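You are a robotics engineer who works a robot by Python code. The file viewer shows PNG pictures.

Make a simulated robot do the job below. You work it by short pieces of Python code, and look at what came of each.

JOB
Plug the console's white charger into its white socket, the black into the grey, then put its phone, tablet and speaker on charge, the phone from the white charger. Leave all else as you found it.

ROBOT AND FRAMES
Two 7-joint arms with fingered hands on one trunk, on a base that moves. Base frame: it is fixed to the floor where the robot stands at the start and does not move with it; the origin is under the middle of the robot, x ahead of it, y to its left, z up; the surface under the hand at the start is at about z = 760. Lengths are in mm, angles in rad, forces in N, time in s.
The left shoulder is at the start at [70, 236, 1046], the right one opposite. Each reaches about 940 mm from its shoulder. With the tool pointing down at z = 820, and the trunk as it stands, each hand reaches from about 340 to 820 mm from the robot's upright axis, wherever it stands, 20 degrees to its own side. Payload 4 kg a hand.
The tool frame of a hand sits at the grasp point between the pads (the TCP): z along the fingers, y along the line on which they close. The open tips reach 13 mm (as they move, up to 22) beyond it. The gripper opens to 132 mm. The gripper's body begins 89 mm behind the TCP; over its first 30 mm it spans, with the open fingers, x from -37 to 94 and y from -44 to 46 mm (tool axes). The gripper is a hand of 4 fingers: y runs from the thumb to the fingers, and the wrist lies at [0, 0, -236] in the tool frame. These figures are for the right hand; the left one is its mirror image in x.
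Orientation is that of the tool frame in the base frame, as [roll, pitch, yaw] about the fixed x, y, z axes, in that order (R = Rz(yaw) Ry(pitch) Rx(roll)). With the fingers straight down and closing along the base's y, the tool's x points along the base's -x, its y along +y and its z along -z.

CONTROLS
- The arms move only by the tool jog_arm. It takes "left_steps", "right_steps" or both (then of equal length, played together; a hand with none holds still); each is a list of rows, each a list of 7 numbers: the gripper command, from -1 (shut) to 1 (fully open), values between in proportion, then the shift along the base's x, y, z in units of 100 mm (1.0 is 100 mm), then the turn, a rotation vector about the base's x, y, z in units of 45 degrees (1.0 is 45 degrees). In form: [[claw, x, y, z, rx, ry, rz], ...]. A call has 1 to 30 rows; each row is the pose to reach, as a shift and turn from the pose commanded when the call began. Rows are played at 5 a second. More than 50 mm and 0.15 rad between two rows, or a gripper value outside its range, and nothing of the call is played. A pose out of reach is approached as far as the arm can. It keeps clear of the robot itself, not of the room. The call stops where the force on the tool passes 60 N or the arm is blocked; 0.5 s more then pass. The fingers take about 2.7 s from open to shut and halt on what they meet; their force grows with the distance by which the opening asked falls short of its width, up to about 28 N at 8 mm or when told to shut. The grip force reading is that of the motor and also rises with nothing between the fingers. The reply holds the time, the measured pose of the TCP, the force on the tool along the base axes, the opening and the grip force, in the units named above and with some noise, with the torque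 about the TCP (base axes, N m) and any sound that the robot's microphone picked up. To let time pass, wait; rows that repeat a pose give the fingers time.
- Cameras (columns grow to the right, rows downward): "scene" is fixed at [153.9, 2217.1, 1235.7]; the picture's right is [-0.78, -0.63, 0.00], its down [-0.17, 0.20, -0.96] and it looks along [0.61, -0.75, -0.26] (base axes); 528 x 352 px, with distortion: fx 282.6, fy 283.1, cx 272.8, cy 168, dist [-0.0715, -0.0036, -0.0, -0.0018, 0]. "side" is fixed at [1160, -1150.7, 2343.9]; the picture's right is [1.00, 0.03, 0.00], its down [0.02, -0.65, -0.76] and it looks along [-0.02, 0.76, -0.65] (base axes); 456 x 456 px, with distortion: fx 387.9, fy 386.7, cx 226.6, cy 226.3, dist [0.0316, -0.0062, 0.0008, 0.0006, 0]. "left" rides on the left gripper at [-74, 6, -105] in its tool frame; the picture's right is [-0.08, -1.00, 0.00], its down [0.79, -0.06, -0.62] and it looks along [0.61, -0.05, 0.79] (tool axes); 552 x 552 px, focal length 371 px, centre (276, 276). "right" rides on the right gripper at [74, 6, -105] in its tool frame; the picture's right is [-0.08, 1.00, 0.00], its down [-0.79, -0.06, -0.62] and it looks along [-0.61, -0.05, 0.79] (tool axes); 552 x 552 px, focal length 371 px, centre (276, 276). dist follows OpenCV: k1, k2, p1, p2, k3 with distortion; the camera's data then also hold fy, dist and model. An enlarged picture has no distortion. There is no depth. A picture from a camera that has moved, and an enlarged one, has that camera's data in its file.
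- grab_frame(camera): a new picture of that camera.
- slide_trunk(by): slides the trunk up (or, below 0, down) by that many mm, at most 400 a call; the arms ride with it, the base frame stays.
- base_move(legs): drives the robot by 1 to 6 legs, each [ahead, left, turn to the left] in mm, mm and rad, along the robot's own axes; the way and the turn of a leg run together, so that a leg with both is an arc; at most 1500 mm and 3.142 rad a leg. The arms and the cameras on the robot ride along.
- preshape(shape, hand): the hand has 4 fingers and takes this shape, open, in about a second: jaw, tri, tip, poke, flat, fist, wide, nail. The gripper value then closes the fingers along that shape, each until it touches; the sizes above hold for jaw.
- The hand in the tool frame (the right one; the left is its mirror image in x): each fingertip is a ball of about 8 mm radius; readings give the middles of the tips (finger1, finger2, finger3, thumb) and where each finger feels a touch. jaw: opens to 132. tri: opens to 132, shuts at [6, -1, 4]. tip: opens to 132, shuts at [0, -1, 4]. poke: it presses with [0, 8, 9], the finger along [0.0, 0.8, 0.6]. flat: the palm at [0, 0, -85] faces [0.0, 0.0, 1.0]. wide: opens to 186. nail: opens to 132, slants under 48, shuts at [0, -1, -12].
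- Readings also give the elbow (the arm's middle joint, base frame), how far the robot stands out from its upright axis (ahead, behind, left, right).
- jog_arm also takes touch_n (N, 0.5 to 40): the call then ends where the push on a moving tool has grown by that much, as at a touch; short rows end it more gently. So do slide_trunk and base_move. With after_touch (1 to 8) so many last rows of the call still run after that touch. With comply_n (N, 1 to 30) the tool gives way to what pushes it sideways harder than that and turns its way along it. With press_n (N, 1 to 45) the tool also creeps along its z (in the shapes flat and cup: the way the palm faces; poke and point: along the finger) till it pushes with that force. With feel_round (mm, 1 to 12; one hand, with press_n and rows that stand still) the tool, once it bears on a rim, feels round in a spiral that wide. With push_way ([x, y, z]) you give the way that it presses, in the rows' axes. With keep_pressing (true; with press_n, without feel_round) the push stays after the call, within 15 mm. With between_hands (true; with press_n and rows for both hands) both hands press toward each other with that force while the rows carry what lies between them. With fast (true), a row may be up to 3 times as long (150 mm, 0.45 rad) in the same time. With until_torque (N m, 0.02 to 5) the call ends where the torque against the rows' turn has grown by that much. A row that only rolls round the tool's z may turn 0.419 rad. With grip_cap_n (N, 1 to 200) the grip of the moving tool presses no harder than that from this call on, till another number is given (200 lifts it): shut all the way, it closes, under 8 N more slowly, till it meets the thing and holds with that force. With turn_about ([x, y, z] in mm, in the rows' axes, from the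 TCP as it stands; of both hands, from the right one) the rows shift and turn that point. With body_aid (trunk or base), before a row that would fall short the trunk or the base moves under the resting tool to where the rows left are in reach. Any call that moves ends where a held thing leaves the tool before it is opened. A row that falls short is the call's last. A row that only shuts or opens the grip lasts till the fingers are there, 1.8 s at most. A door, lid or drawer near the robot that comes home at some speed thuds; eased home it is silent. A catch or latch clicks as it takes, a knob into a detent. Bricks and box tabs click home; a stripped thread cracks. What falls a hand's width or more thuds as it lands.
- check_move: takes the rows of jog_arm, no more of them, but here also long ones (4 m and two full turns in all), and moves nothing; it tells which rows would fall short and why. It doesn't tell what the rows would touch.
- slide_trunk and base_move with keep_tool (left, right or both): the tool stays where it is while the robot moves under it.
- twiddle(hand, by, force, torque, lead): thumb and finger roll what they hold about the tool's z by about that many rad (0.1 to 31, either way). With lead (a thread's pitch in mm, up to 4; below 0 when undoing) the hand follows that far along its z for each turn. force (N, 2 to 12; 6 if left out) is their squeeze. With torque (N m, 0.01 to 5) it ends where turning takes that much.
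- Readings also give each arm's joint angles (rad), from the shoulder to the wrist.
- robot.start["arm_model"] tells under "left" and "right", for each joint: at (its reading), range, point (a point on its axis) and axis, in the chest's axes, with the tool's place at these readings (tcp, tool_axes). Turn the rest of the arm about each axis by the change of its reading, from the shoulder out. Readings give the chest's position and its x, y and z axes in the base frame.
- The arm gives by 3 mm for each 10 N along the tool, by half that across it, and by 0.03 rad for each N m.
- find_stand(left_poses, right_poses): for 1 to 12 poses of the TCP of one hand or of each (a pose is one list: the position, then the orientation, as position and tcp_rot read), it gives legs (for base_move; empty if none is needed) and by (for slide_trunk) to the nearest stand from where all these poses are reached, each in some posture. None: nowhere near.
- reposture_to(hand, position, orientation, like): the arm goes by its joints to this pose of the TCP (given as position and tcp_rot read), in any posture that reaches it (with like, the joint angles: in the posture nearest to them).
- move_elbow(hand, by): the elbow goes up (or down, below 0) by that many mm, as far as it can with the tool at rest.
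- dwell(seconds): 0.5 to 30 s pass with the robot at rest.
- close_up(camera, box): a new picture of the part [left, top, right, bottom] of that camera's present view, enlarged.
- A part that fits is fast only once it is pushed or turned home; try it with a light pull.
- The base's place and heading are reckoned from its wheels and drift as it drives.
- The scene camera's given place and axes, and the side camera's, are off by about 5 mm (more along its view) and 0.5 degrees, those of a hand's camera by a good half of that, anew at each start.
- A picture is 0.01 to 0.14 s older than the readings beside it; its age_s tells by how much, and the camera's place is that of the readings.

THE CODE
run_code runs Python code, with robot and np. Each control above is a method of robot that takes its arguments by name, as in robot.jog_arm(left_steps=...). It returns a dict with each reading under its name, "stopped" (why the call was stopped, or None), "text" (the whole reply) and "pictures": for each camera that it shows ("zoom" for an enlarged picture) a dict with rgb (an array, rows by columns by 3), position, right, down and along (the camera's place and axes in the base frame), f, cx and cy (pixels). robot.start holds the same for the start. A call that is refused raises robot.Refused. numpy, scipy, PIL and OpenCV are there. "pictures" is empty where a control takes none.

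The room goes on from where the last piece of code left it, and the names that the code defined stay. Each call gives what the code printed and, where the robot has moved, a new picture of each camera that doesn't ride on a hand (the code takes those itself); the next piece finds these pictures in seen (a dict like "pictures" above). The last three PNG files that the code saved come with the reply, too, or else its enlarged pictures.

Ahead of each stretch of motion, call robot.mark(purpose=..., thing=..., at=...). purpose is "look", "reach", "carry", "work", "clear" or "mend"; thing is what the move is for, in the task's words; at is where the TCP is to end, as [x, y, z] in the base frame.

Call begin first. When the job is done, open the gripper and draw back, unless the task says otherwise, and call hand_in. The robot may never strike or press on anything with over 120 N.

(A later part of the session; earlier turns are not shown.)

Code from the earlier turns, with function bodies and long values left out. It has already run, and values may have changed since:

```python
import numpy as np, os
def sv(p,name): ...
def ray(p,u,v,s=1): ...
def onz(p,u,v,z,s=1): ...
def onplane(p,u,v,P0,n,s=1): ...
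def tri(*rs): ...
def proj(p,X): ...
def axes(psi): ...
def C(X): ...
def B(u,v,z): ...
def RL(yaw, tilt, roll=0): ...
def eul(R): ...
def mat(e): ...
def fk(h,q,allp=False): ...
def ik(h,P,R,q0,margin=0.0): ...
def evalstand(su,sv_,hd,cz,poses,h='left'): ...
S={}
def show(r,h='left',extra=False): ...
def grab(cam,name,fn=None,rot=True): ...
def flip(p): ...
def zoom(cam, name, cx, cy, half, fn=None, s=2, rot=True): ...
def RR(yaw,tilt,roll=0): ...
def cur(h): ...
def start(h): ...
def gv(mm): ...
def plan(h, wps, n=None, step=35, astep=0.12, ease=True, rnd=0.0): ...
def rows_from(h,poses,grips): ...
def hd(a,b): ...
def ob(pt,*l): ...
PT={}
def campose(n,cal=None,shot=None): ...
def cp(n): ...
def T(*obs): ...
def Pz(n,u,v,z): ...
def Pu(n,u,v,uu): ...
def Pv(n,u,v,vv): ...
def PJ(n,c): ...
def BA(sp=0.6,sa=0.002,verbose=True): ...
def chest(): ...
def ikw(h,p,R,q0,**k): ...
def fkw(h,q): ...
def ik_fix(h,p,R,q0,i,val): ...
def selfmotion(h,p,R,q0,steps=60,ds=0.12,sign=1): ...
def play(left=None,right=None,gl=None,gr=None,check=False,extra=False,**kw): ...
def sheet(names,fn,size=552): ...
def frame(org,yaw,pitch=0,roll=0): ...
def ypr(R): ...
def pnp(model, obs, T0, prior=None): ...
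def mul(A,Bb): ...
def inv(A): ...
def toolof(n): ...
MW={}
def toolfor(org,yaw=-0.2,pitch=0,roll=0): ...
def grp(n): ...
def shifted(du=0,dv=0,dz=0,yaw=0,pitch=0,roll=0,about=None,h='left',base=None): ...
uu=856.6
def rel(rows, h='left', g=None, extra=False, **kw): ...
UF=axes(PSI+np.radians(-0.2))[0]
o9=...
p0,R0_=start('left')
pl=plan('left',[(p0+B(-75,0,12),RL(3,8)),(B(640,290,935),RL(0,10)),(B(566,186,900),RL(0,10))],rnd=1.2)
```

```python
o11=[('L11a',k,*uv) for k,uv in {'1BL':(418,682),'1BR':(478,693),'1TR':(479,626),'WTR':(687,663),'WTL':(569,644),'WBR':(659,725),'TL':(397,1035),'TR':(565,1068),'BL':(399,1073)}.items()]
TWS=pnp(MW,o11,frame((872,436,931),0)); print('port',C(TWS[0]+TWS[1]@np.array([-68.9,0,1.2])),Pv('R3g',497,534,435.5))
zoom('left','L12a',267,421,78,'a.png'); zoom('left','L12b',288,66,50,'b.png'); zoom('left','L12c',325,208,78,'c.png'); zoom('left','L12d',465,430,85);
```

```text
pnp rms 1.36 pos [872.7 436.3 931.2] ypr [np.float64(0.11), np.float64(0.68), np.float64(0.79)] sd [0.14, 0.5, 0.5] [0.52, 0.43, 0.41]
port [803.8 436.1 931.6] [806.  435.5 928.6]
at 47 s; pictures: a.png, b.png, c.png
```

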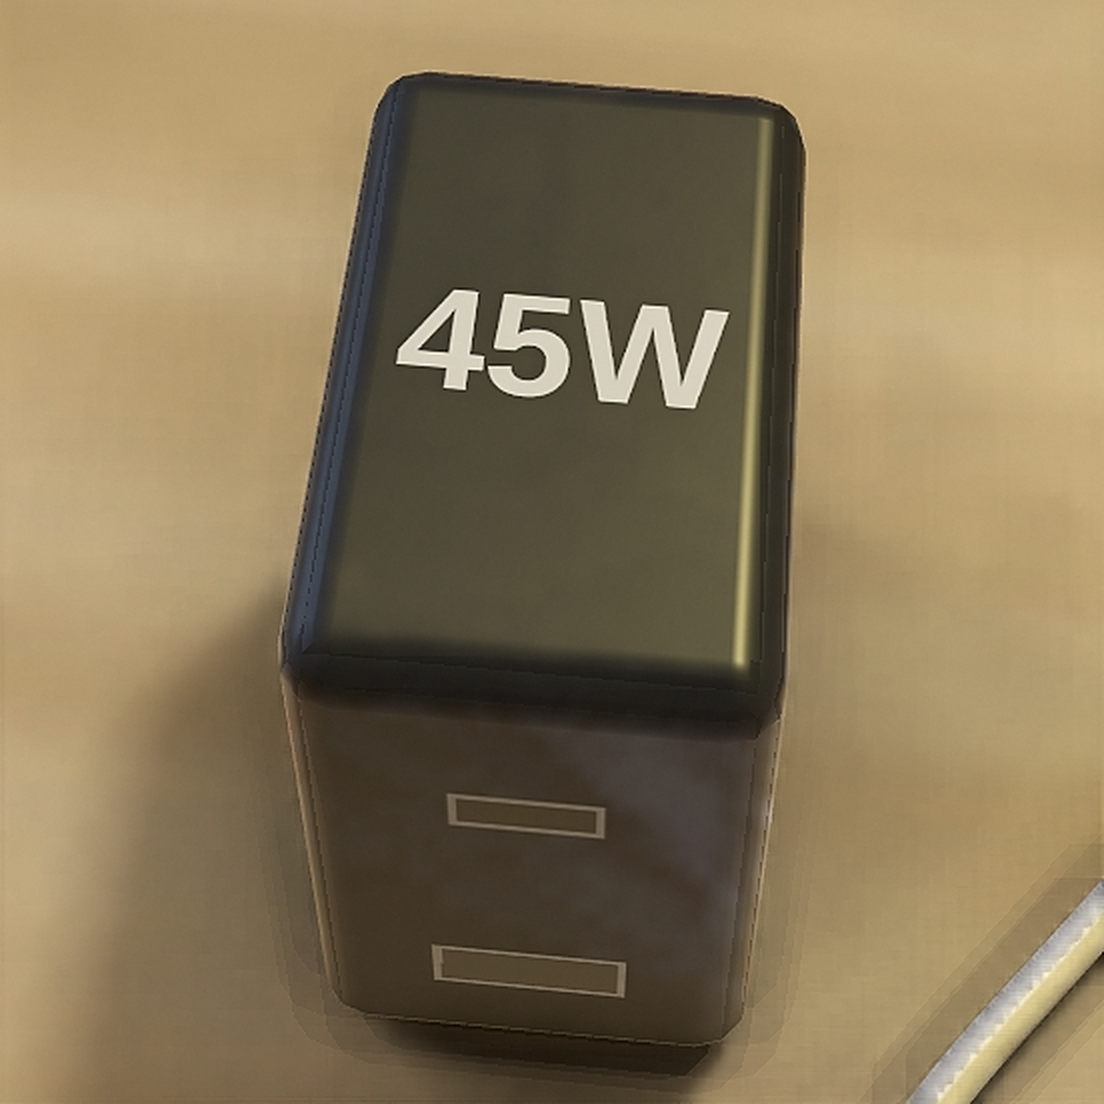

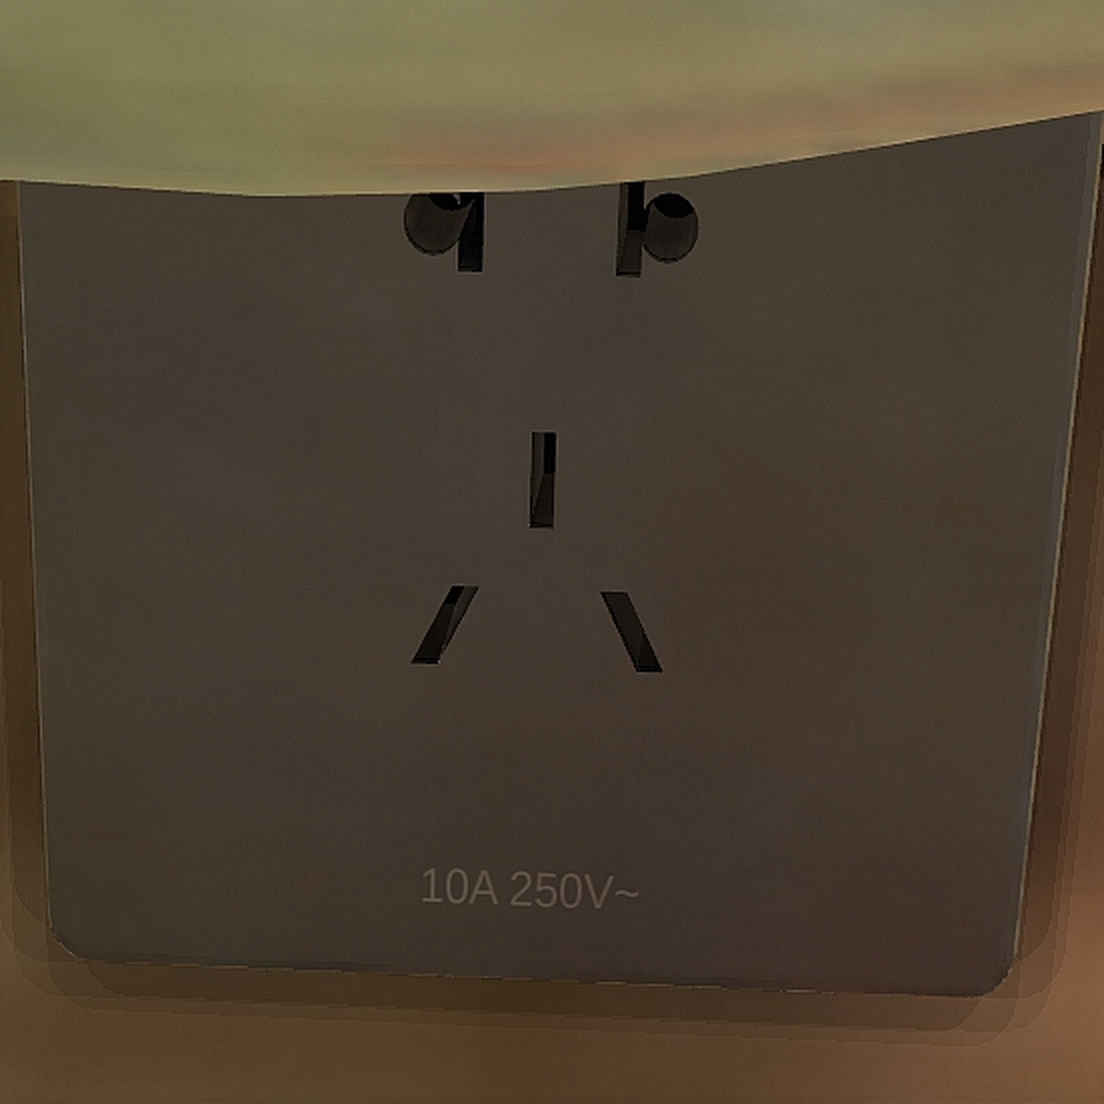

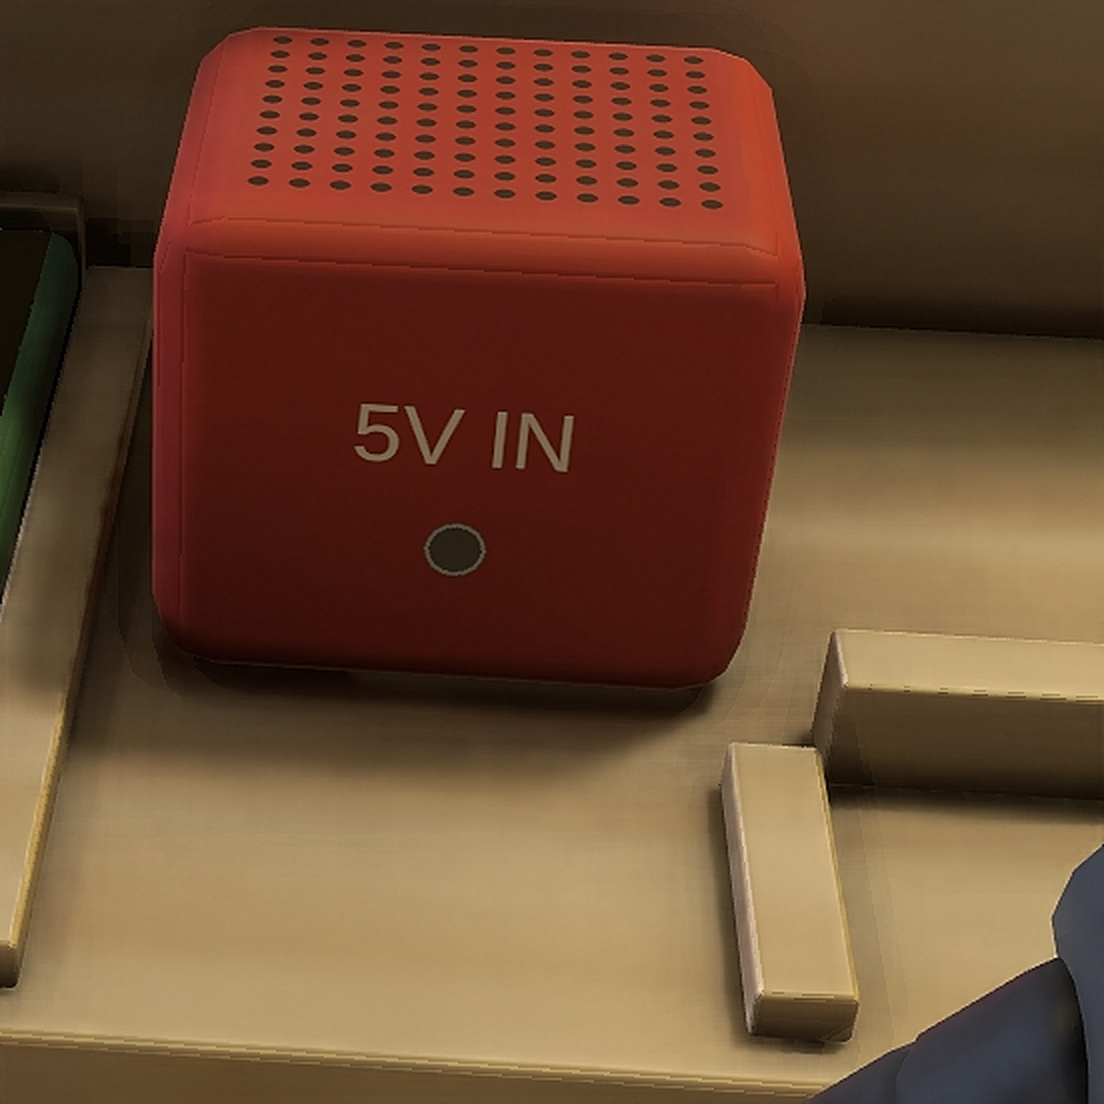

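```python
ob('gsE',('L12b',542.5,480)); ob('gsRhole',('L12b',670,228),('R1c',638,485),('R2b',772,497))
ob('sp0',('L12c',455,549.5)); ob('spdot0',('L12c',712,204)); ob('stopFL',('L12c',847,685)); ob('railL',('L12c',760,994))
ob('bportC0',('L12a',526,816)); ob('bportA0',('L12a',529,971)); ob('bW0',('L12a',696,409))
ob('b4_0',('L12a',467,390),('L4d',701,87),('R1d',436,393)); ob('bWTR0',('L12a',729,311),('R1d',665,290))
ob('wport1',('L11a',479.5,1069),('R3g',497,534))
BA()
for k in('gs','gsE','gsRhole','sp0','bportC0','bportA0','bW0','b4_0','bWTR0','wport1','wsLtop','wsRtop','wsE','tport','railL'): print(k,PT[k])
zt=(PT['bW0'][2]+PT['b4_0'][2])/2
a1,a2=Pz('L12a',280,650,zt-3),Pz('L12a',378,110,zt-3); b1,b2=Pz('L12a',785,690,zt-3),Pz('L12a',805,150,zt-3)
print(a1,a2,hd(a1,a2),b1,b2,hd(b1,b2))
print('pins',Pv('R2a',1053,562,179.8),Pv('R2a',1057,601,179.8))
```

```text
cost 14.2 n 96
L [ 1.2  1.1 -1.9] [0.06, 0.13, -0.06] sd [1.3 1.8 1.7] [0.16, 0.18, 0.14]
R [ 1.3 -1.9  6. ] [0.18, 0.11, 0.12] sd [1.3 1.8 1.8] [0.14, 0.15, 0.16]
L11 [ 0.1 -0.   0.1] [-0.0, -0.01, -0.0] | L12 [-0.2 -0.1 -0.1] [-0.01, 0.01, -0.01] | L2 [-0.6 -0.5 -0.1] [-0.05, 0.04, -0.03] | L3 [0.7 0.8 0. ] [0.06, -0.02, 0.01] | L4 [-0.1 -0.2  0.2] [-0.03, -0.07, 0.0] | L5 [-0.1  0.2 -0.2] [0.01, 0.04, 0.03] | L6 [ 0.  -0.   0.1] [0.0, -0.01, -0.0] | R1 [ 0.1 -0.1  0. ] [-0.06, -0.04, -0.01] | R2 [ 0.   0.2 -0. ] [0.01, 0.06, 0.02] | 
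gs [854.5 195.2 930.5]
gsE [854.6 195.4 912.6]
gsRhole [854.4 185.9 930.6]
sp0 [766.2 165.1 812.9]
bportC0 [545.8 186.3 806.9]
bportA0 [545.7 186.3 779.1]
bW0 [567.3 176.5 823.6]
b4_0 [567.2 192.6 823.9]
bWTR0 [575.3 174.6 823.6]
wport1 [805.8 435.9 928.5]
wsLtop [856.4 441.8 933.5]
wsRtop [856.4 429.  933.6]
wsE [855.7 434.4 912.5]
tport [681.7 295.4 796.6]
railL [702.4 128.8 795.7]
[549.4 202.8 820.8] [592.2 202.6 820.8] (-0.38, 42.8) [549.5 169.6 820.8] [591.4 169.3 820.8] (-0.45, 41.9)
pins [612.3 179.8 795.5] [612.2 179.8 789.3]
at 47 s; pictures: none, as the robot has not moved
```

```python
TB0=frame((612.5,185.9,792.9),-0.35)
MB={}
for k,uv in {'4BR':(467,390),'4TR':(479,292),'4L':(396,363),'WTR':(729,311),'WTL':(580,300),'WBR':(696,409)}.items(): MB[k]=TB0[1].T@(onz(cp('L12a'),*uv,823.7)-TB0[0])
for k,uv in {'CTL':(446,793),'CTR':(606,806),'CBR':(605,839),'CBL':(448,825),'ATL':(431,944),'ATR':(627,962),'ABR':(625,998),'ABL':(433,980)}.items(): MB[k]=TB0[1].T@(onplane(cp('L12a'),*uv,B(545.75,186.3,800),TB0[1][:,0])-TB0[0])
print(MB)
robot.mark(purpose='reach',thing='black charger',at=B(575,186,800).tolist())
pl=plan('left',[(B(574.5,186.5,801),RL(4,10,-2.5))],n=6)
play(pl)
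play([pl[-1]],gl=-1,extra=True)
grab('left','L13'); zoom('left','L13a',276,270,150,'b.png');
```

```text
{'4BR': array([-45.1,   6.4,  30.8]), '4TR': array([-37.4,   6.5,  30.8]), '4L': array([-43.5,  11.6,  30.8]), 'WTR': array([-37.3, -11.6,  30.8]), 'WTL': array([-37.4,  -0.8,  30.8]), 'WBR': array([-45.1,  -9.7,  30.8]), 'CTL': array([-66.8,   5.4,  16.6]), 'CTR': array([-66.8,  -5.4,  16.9]), 'CBR': array([-66.8,  -5.4,  11.5]), 'CBL': array([-66.8,   5.4,  11.4]), 'ATL': array([-66.8,   7.3, -10.4]), 'ATR': array([-66.8,  -7.3, -10.3]), 'ABR': array([-66.8,  -7.3, -17.5]), 'ABL': array([-66.8,   7.4, -17.6])}
t 49.0 stop: None | pos(c) [575.3 184.4 800.7] F(c) [0.2 0.7 0.1] T(c) [0.05, -0.01, -0.03] open 54.9 grip 0.1
   left joints allow a turn about the tool's z of: [4.712, -1.571]
   off aim [ 0.8 -2.1 -0.3] [-0.08, 0.13, -0.19]
t 50.7 stop: None | pos(c) [575.2 184.5 800.7] F(c) [ 0.6 -0.2 -0.5] T(c) [-0.02, 0.0, -0.02] open 27.7 grip 28.1
   left_tcp_rot: [3.096, -0.172, 0.296]
   left_mean force: [0.12, 0.17, 0.03]
   left_fingertips: [[-23.4, 20.5, 5.3], [0.3, 22.4, 6.0], [23.4, 96.2, -5.8], [-0.2, -22.9, 3.2]]
   left_touch: [[-22.8, 13.6, 5.1], [1.4, 16.6, 5.4], -, [-0.3, -16.9, 2.4]]
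   left_joint angles: [1.59, 0.351, -2.039, 1.866, -1.079, -0.288, 1.593]
   left_elbow: [398.5, 553.2, 1235.8]
   right_mean force: [0.02, -0.18, -0.06]
   left joints allow a turn about the tool's z of: [4.712, -1.571]
   off aim [ 0.7 -2.  -0.3] [-0.08, 0.13, -0.19]
at 51 s; pictures: scene, side, b.png
```

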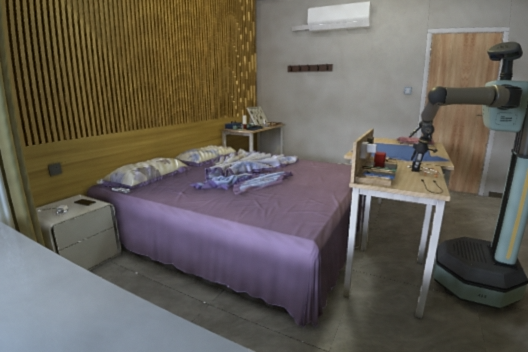

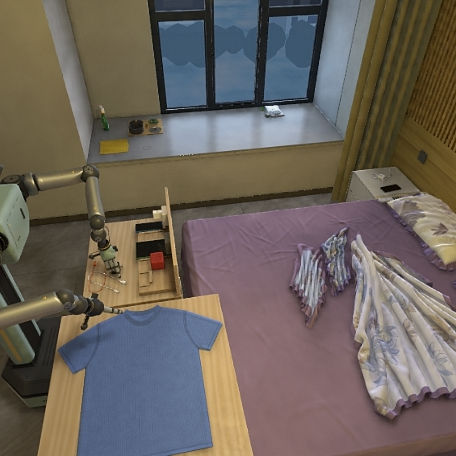

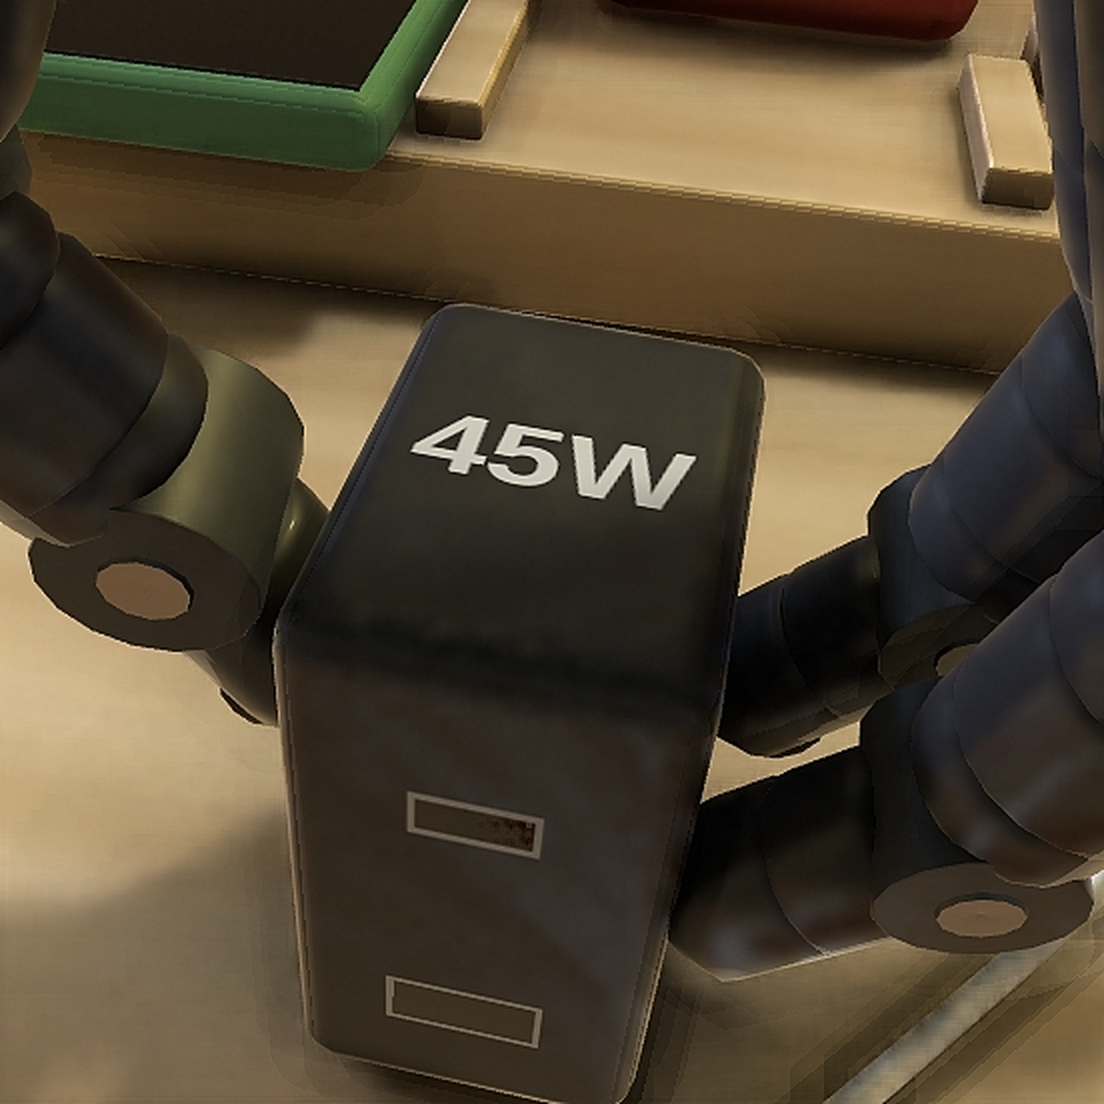

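```python
k13={'4BR':(467,474),'4TR':(490,418),'4L':(411,452),'WTR':(696,457),'WTL':(571,434),'WBR':(660,510),'CTL':(407,791),'CTR':(544,819),'CBR':(540,859),'CBL':(408,830),'ATL':(386,976),'ATR':(542,1009),'ABR':(538,1048),'ABL':(387,1014)}
Tw=pnp(MB,[('L13a',k,*uv) for k,uv in k13.items()],TB0); INH=mul(inv(toolof('L13a')),Tw); print(INH[0])
tg=toolfor((844,195.6,931))
robot.mark(purpose='carry',thing='black charger',at=tg[0].tolist())
p0,R0_=start('left')
pl=plan('left',[(p0+B(5,0,60),R0_),toolfor((720,192,930)),tg],rnd=1.2)
print(len(pl)); play(pl,extra=True)
grab('left','L14'); zoom('left','L14a',276,260,160,'b.png'); zoom('right','R3h',292,205,46,'c.png');
```

```text
pnp rms 1.17 pos [612.6 182.5 792.2] ypr [np.float64(-3.04), np.float64(0.23), np.float64(0.8)] sd [0.08, 0.17, 0.18] [0.12, 0.13, 0.15]
[36.9  5.4 14.6]
11
t 53.5 stop: None | pos(c) [806.4 196.1 938.6] F(c) [-0.2  0.4 -1.1] T(c) [-0.02, 0.0, 0.02] open 27.8 grip 28.4
   left_tcp_rot: [3.083, -0.167, 0.352]
   left_fingertips: [[-22.7, 19.8, 4.9], [0.4, 22.4, 5.7], [22.4, 77.6, 4.0], [-0.2, -22.9, 3.2]]
   left_touch: [[-22.1, 14.1, 4.0], [1.5, 18.1, 5.7], -, [-1.4, -16.3, 2.8]]
   left_joint angles: [1.749, 0.127, -2.014, 0.962, -1.173, 0.267, 1.059]
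   left_elbow: [421.8, 476.6, 1298.0]
   left joints allow a turn about the tool's z of: [4.363, -2.094]
   off aim [ 1.6 -0.8 -0.4] [0.01, -0.14, 0.22]
at 54 s; pictures: scene, side, b.png, c.png
```

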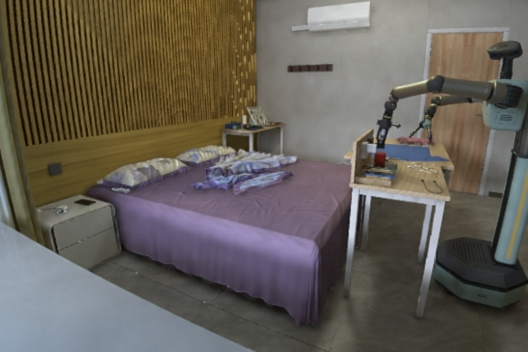

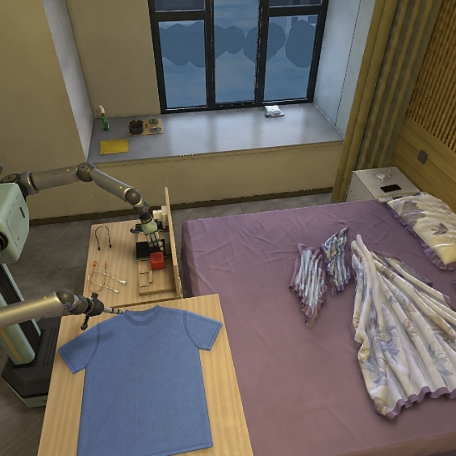

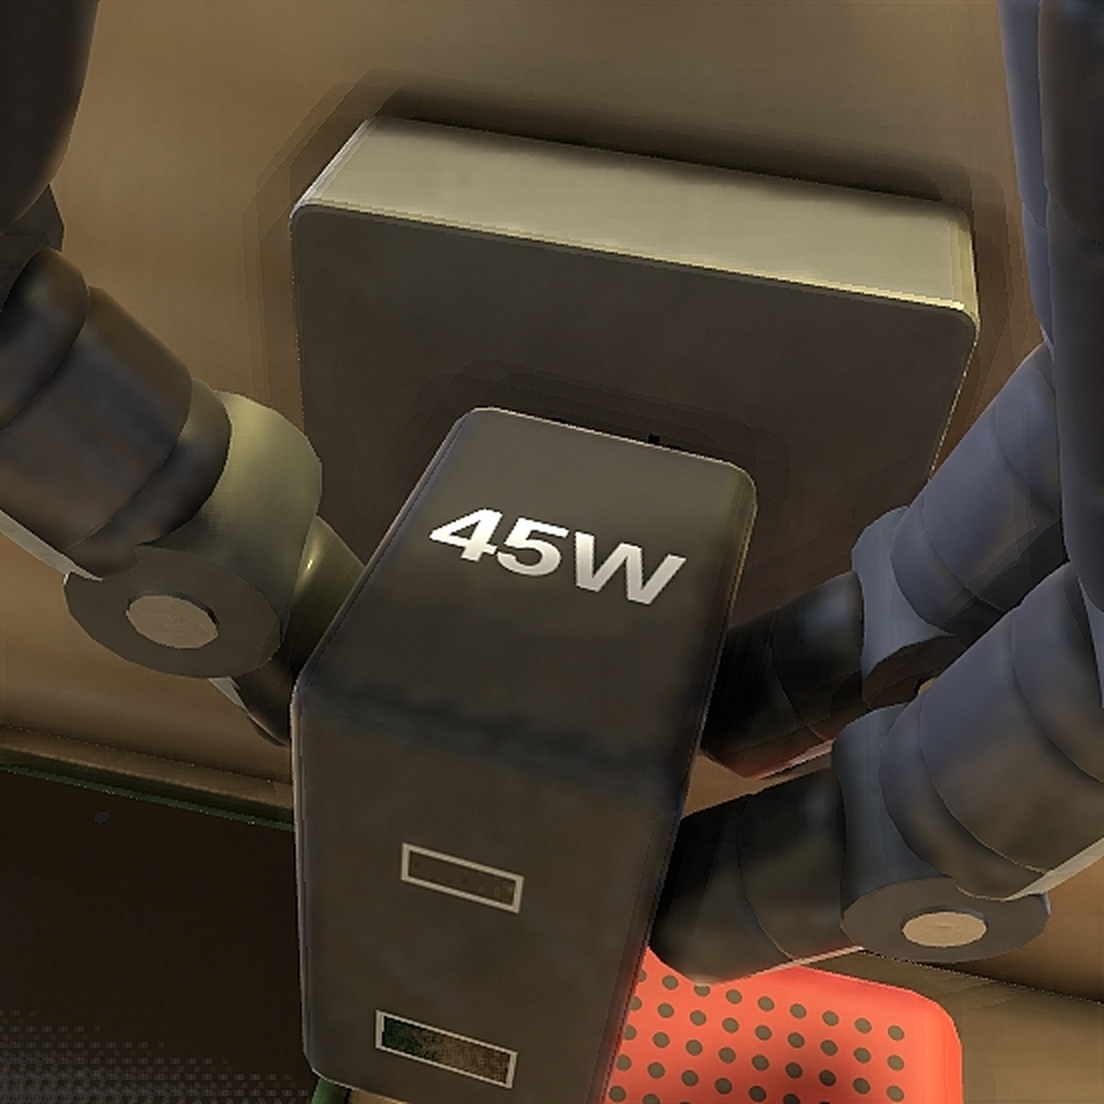

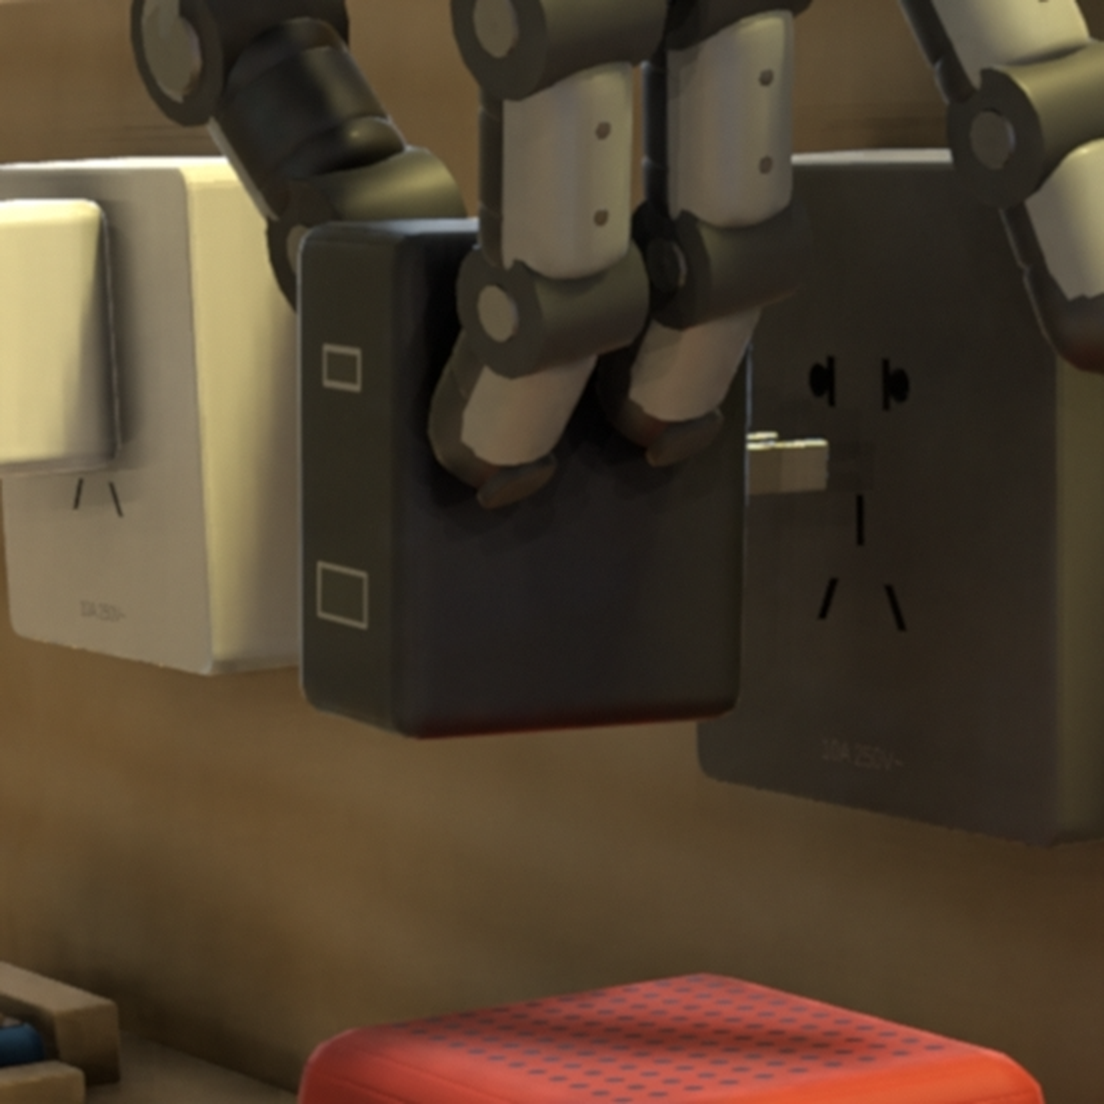

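```python
k14={'4BR':(474,560),'4TR':(502,513),'4L':(429,537),'WTR':(687,558),'WTL':(576,532),'WBR':(650,605),'CTL':(402,842),'CTR':(523,876),'CBR':(519,913),'CBL':(402,878),'ATL':(375,1010),'ATR':(517,1051),'ABR':(513,1088),'ABL':(376,1047)}
ob('gsRtop',('L14a',654,436),('R3h',886,359),('R1c',606,453)); ob('gsE',('R3h',860,520))
BA(verbose=False); print(PT['gsRtop'],PT['gsE'],PT['gs'])
Tw=pnp(MB,[('L14a',k,*uv) for k,uv in k14.items()],frame((844,195,922),0)); INH=mul(inv(toolof('L14a')),Tw); print(INH[0])
uu=PT['gs'][0]
X=[Pu('L14a',*uv,uu) for uv in [(291,235),(303,410),(978,335),(937,465)]]; print(X,np.mean([x[1] for x in X]))
print('pin from side',Pv('R3h',827,465,C(Tw[0])[1]-6.4),'slot',Pu('R3h',886,384,uu))
for k,uv in(('C',(341.5,368)),('A',(342,595))):
    x=C(Tw[0]+Tw[1]@np.mean([MB[k+s] for s in('TL','TR','BL','BR')],0)); print(k,x,Pv('R3h',*uv,x[1]))
print(S['r']['left_touch'])
```

```text
[857.  189.4 933.2] [856.3 195.8 912.4] [854.9 195.6 930.9]
pnp rms 1.13 pos [843.6 191.9 923.2] ypr [np.float64(-3.94), np.float64(-1.83), np.float64(1.06)] sd [0.09, 0.19, 0.21] [0.13, 0.14, 0.16]
[34.8  7.2 21.9]
[array([854.9, 238. , 955. ]), array([854.9, 238. , 928.9]), array([854.9, 153.4, 956.7]), array([854.9, 153. , 937.8])] 195.59973085449695
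pin from side [844.5 185.5 920.3] slot [854.9 186.8 929.8]
C [777.4 196.2 939.4] [779.  196.2 937. ]
A [776.6 196.8 911.4] [777.9 196.8 909.1]
[[-22.1, 14.1, 4.0], [1.5, 18.1, 5.7], None, [-1.4, -16.3, 2.8]]
at 54 s; pictures: none, as the robot has not moved
```

```python
robot.mark(purpose='work',thing='black charger into grey socket',at=B(832,198,945).tolist())
ab=(844,191.9,921)
rows=[shifted(6.5*s**2,3.8*s,9.3*s,yaw=3.7*s,pitch=1.8*s,roll=-1.0*s,about=ab) for s in (0.45,0.85,1)]
play(rows)
grab('left','L15'); zoom('left','L15a',276,260,160,'b.png'); zoom('right','R3i',292,205,46,'c.png');
```

```text
t 55.3 stop: None | pos(c) [810.6 197.2 946.8] F(c) [ 0.1 -0.1 -1.1] T(c) [-0.04, 0.02, -0.03] open 27.8 grip 28.0
   left_touch: [[-21.9, 14.4, 4.3], [0.8, 18.1, 4.9], -, [-1.2, -16.4, 2.9]]
   left joints allow a turn about the tool's z of: [4.538, -2.094]
   off aim [ 0.1 -1.2 -0.2] [-0.24, -0.12, 0.03]
at 55 s; pictures: scene, side, b.png, c.png
```

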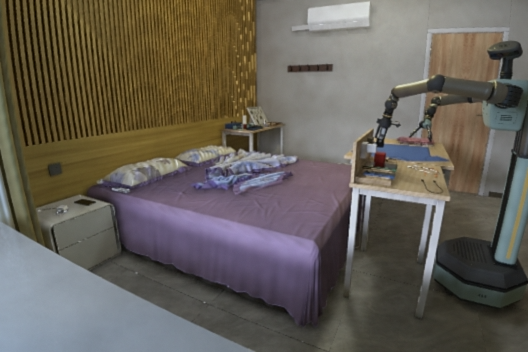

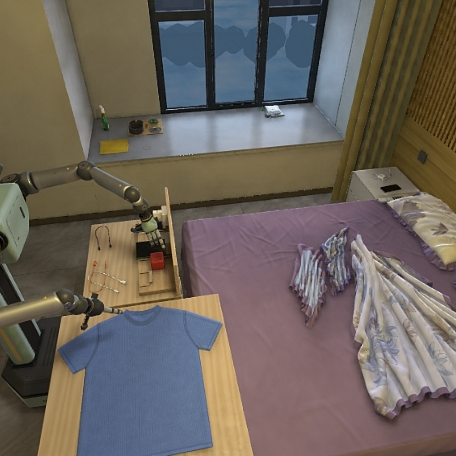

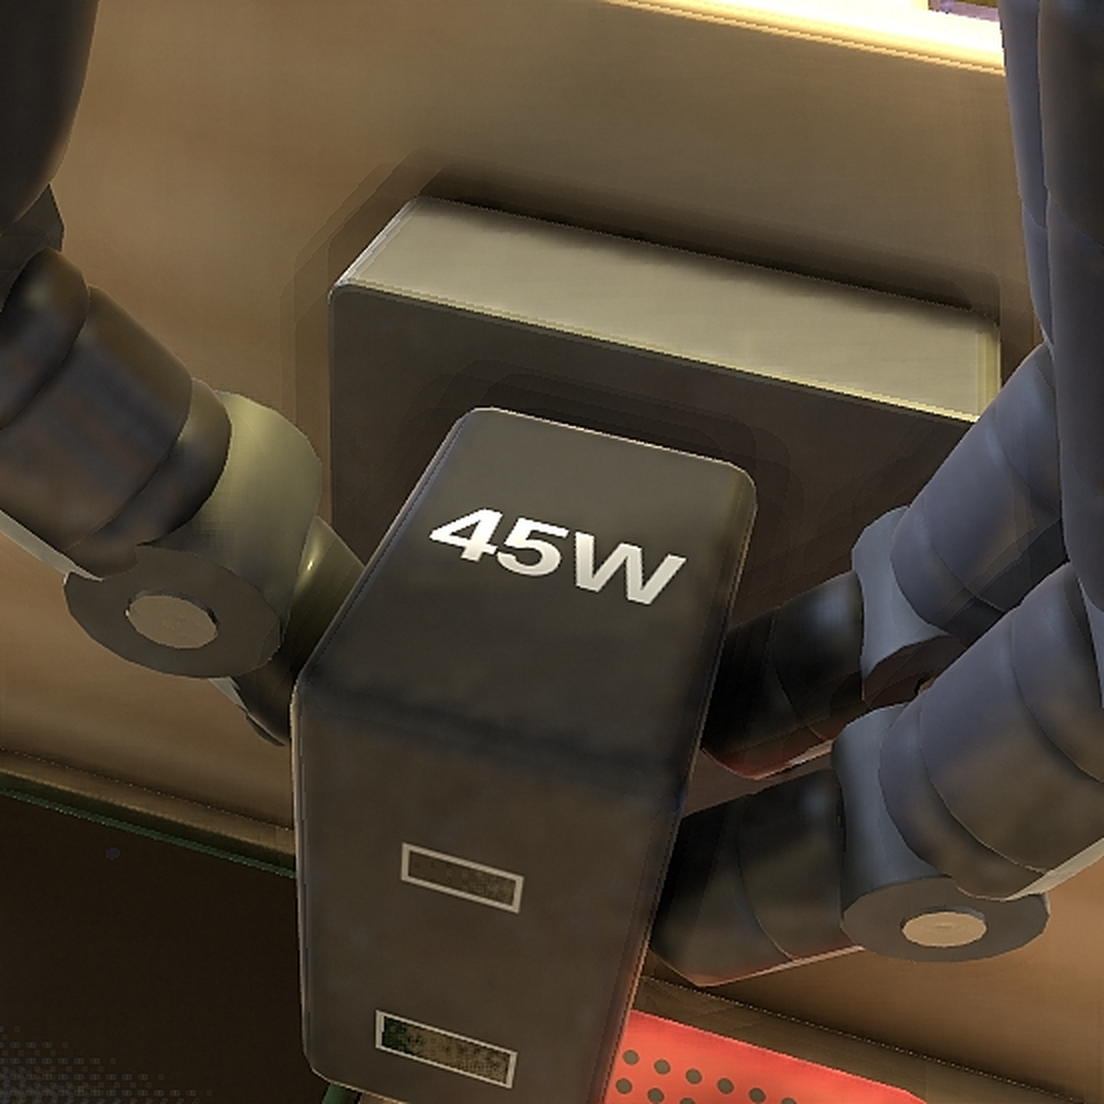

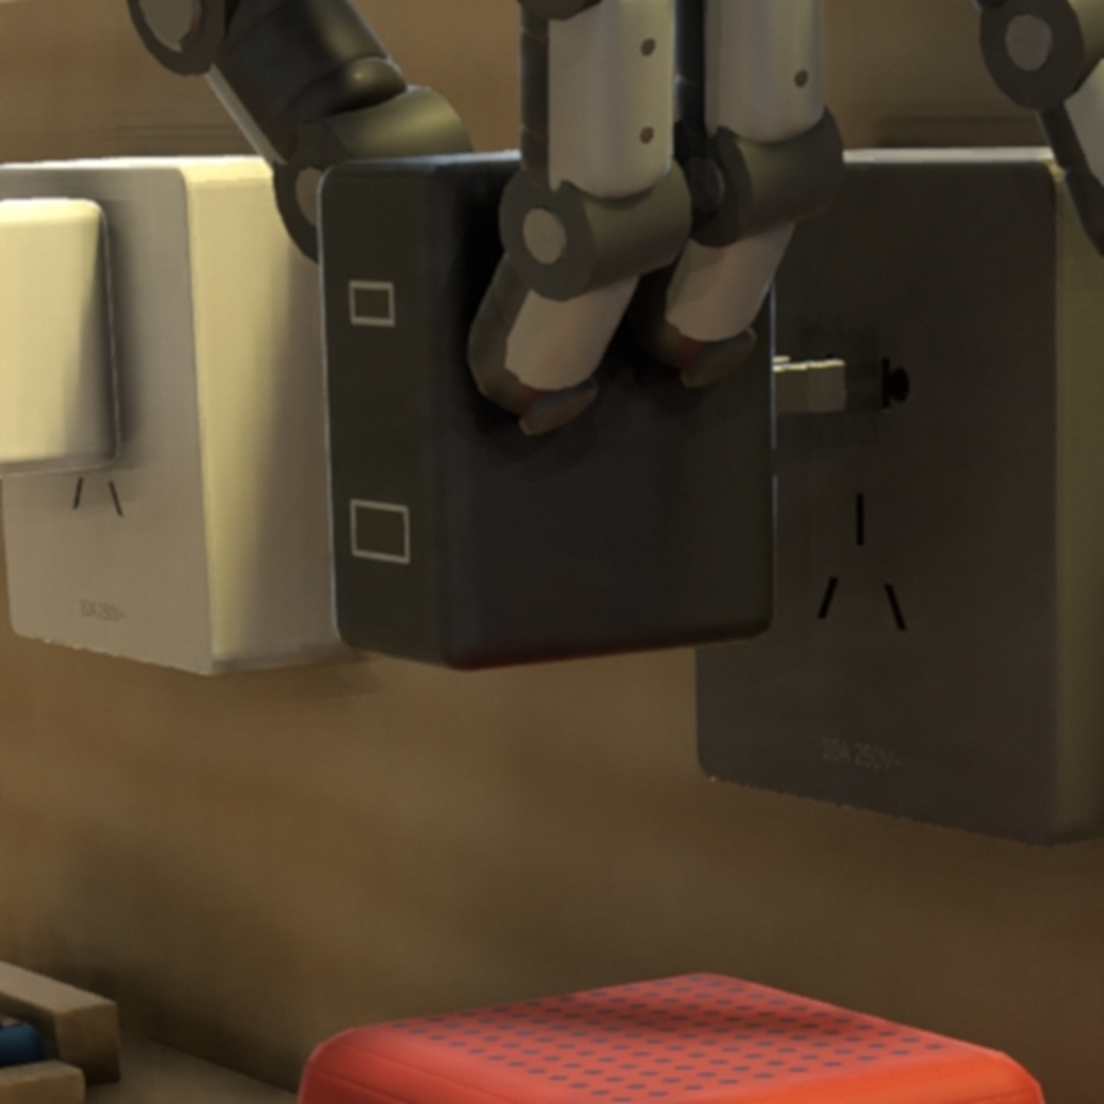

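```python
Tw=pnp(MB,[('L15a',k,*uv) for k,uv in k14.items()],frame((850,195,931),0))
print([Pu('L15a',*uv,uu) for uv in [(329,315),(331,480)]],[Pu('L15a',*uv,uu) for uv in [(360,288),(960,420)]],[Pu('L14a',*uv,uu) for uv in [(320,206),(950,308)]])
print('pin from side',Pv('R3i',844,387,C(Tw[0])[1]-6.4),Pv('R3i',886,384,195.6-6.4))
```

```text
pnp rms 1.13 pos [848.9 196.2 931.4] ypr [np.float64(-0.49), np.float64(-0.06), np.float64(-0.03)] sd [0.1, 0.19, 0.21] [0.13, 0.14, 0.16]
[array([854.9, 238. , 953.5]), array([854.9, 238. , 927.5])] [array([854.9, 233.8, 958.2]), array([854.9, 158.8, 958.2])] [array([854.9, 234. , 959.4]), array([854.9, 157.5, 959.5])]
pin from side [850.4 189.8 929.6] [856.7 189.2 929.5]
at 55 s; pictures: none, as the robot has not moved
```

```python
play([shifted(d,-0.3,0,yaw=0.2,about=(850,196,930)) for d in (2,4,6,8,10,12,14)],touch_n=5)
grab('left','L16'); zoom('left','L16a',276,260,160,'b.png'); zoom('right','R3j',292,205,46,'c.png')
print(C(toolof('L15a')[0]),C(toolof('L16a')[0]))
Tw=pnp(MB,[('L16a',k,*uv) for k,uv in k14.items()],frame((850,195,931),0))
```

```text
t 57.5 stop: stopped in row 7 (left hand): the force on the tool changed by as much as was asked; the commanded pose now lies on the row's line, as far along as the tool got | pos(c) [822.8 195.6 946.7] F(c) [-0.5  1.5 -1. ] T(c) [0.04, 0.0, 0.06] open 27.8 grip 27.6
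   left_touch: [[-22.2, 13.2, 3.7], [1.1, 18.7, 5.1], -, [-2.0, -16.9, 3.1]]
   left joints allow a turn about the tool's z of: [4.538, -2.269]
   stopped in row 7 (left hand): the force on the tool changed by as much as was asked; the commanded pose now lies on the row's line, as far along as the tool got
   off aim [-1.7 -2.4 -0.3] [-0.26, -0.01, -0.17]
[809.7 197.7 945.5] [821.4 197.  947.9]
pnp rms 1.13 pos [860.6 195.6 933.6] ypr [np.float64(-0.33), np.float64(-0.21), np.float64(-0.09)] sd [0.09, 0.19, 0.21] [0.13, 0.14, 0.16]
at 58 s; pictures: scene, side, b.png, c.png
```

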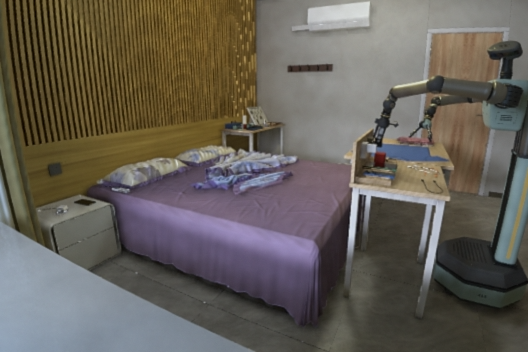

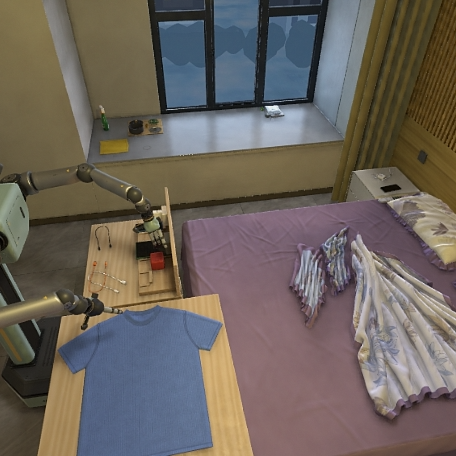

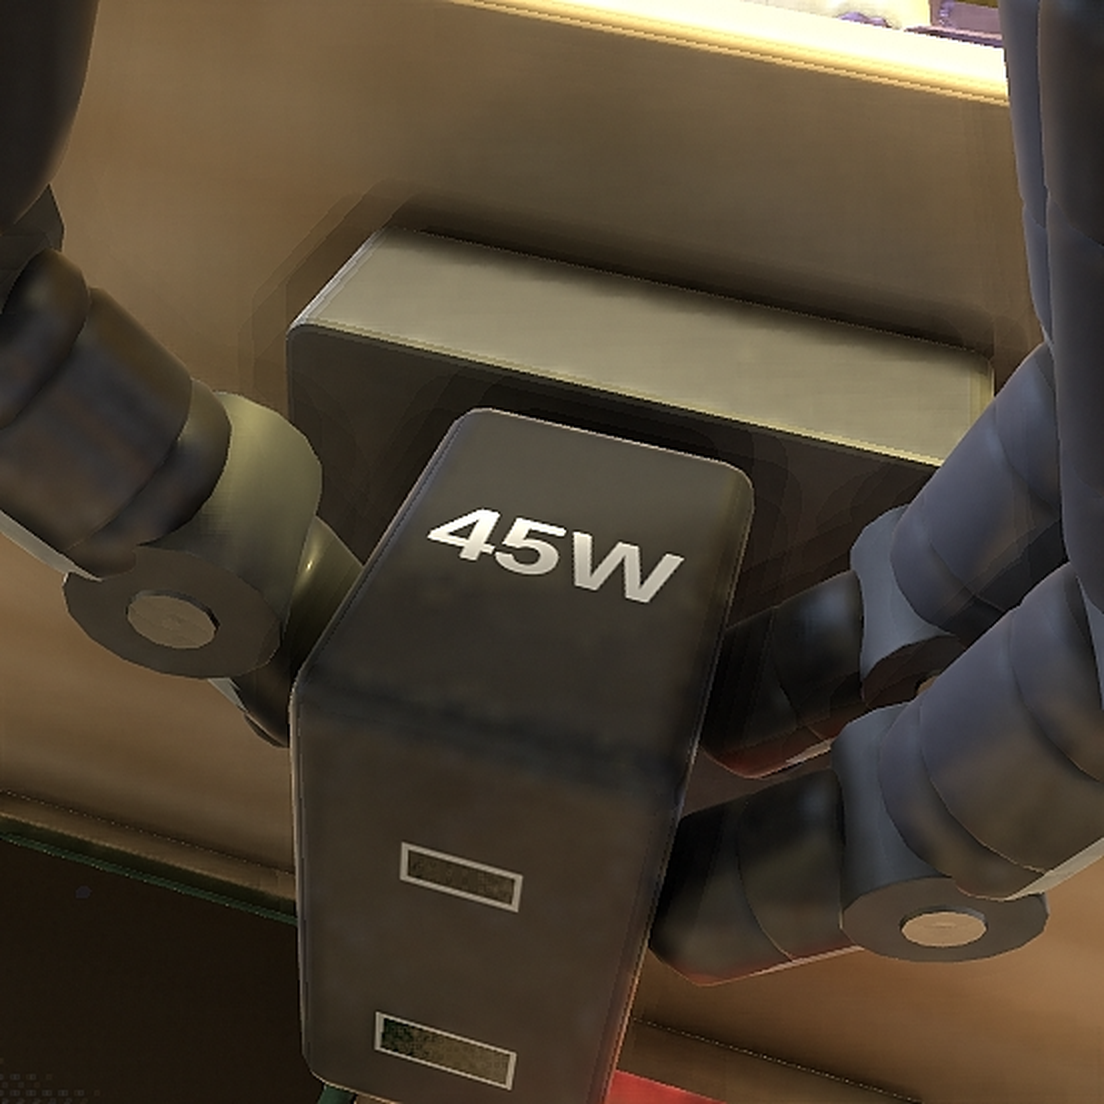

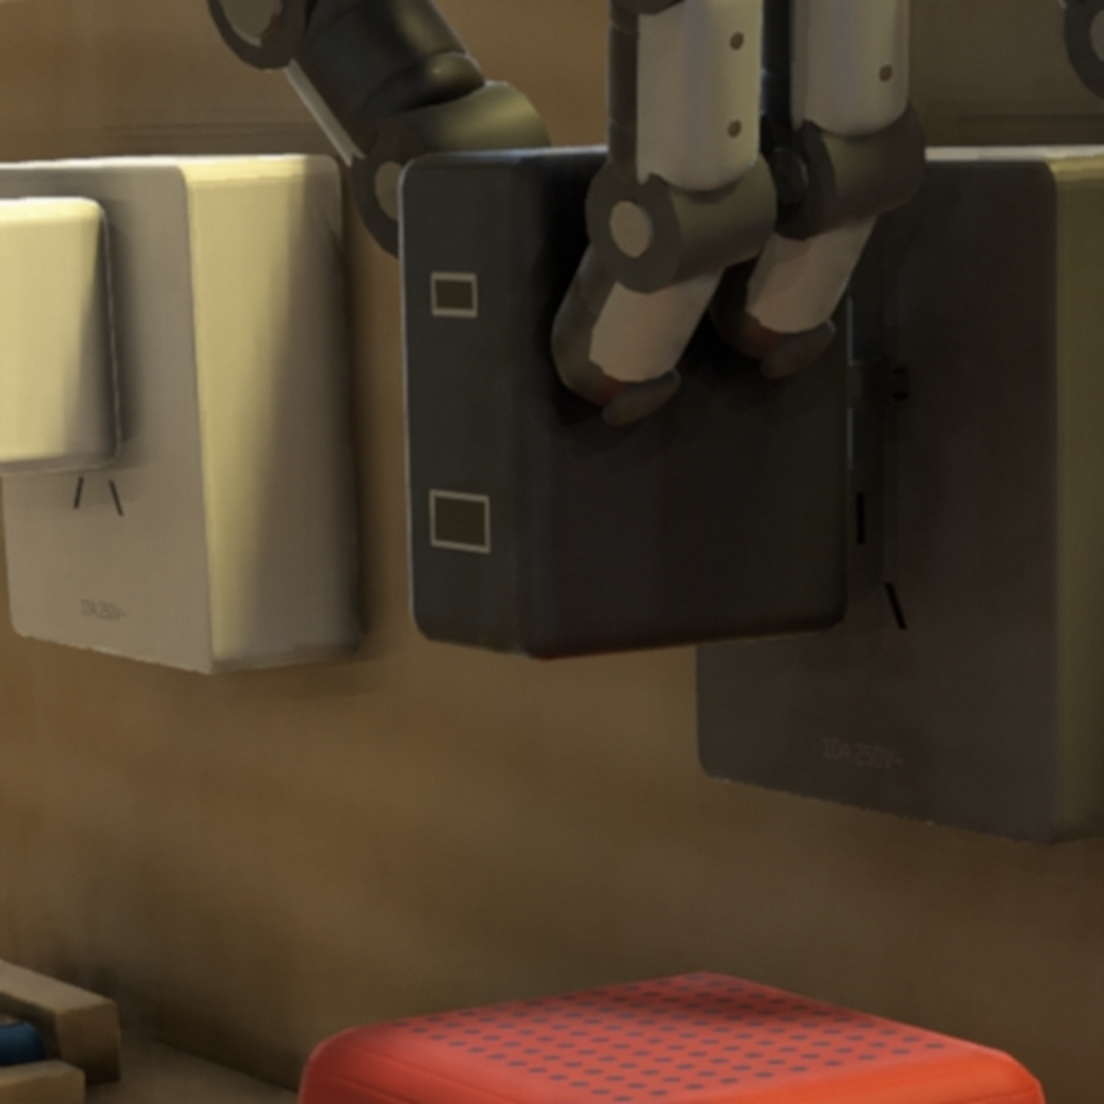

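```python
r=rel([(0,0,0)]*10,press_n=32,push_way=UF.tolist())
grab('left','L17'); zoom('left','L17a',276,260,160,'b.png'); zoom('right','R3k',292,205,46,'c.png');
```

```text
t 59.8 stop: None | pos(c) [835.  197.2 947.2] F(c) [-27.4   3.1  -0.2] T(c) [0.04, 0.06, 0.07] open 28.0 grip 27.6
   left_mean force: [-21.07, -2.73, 1.35]
   left_touch: [[-22.4, 12.5, 3.5], [1.6, 17.7, 4.6], -, [-0.9, -17.7, 2.8]]
   right_mean force: [-0.07, -0.1, 0.18]
   left joints allow a turn about the tool's z of: [4.363, -2.618]
   heard: snap
at 60 s; pictures: scene, side, b.png, c.png
```

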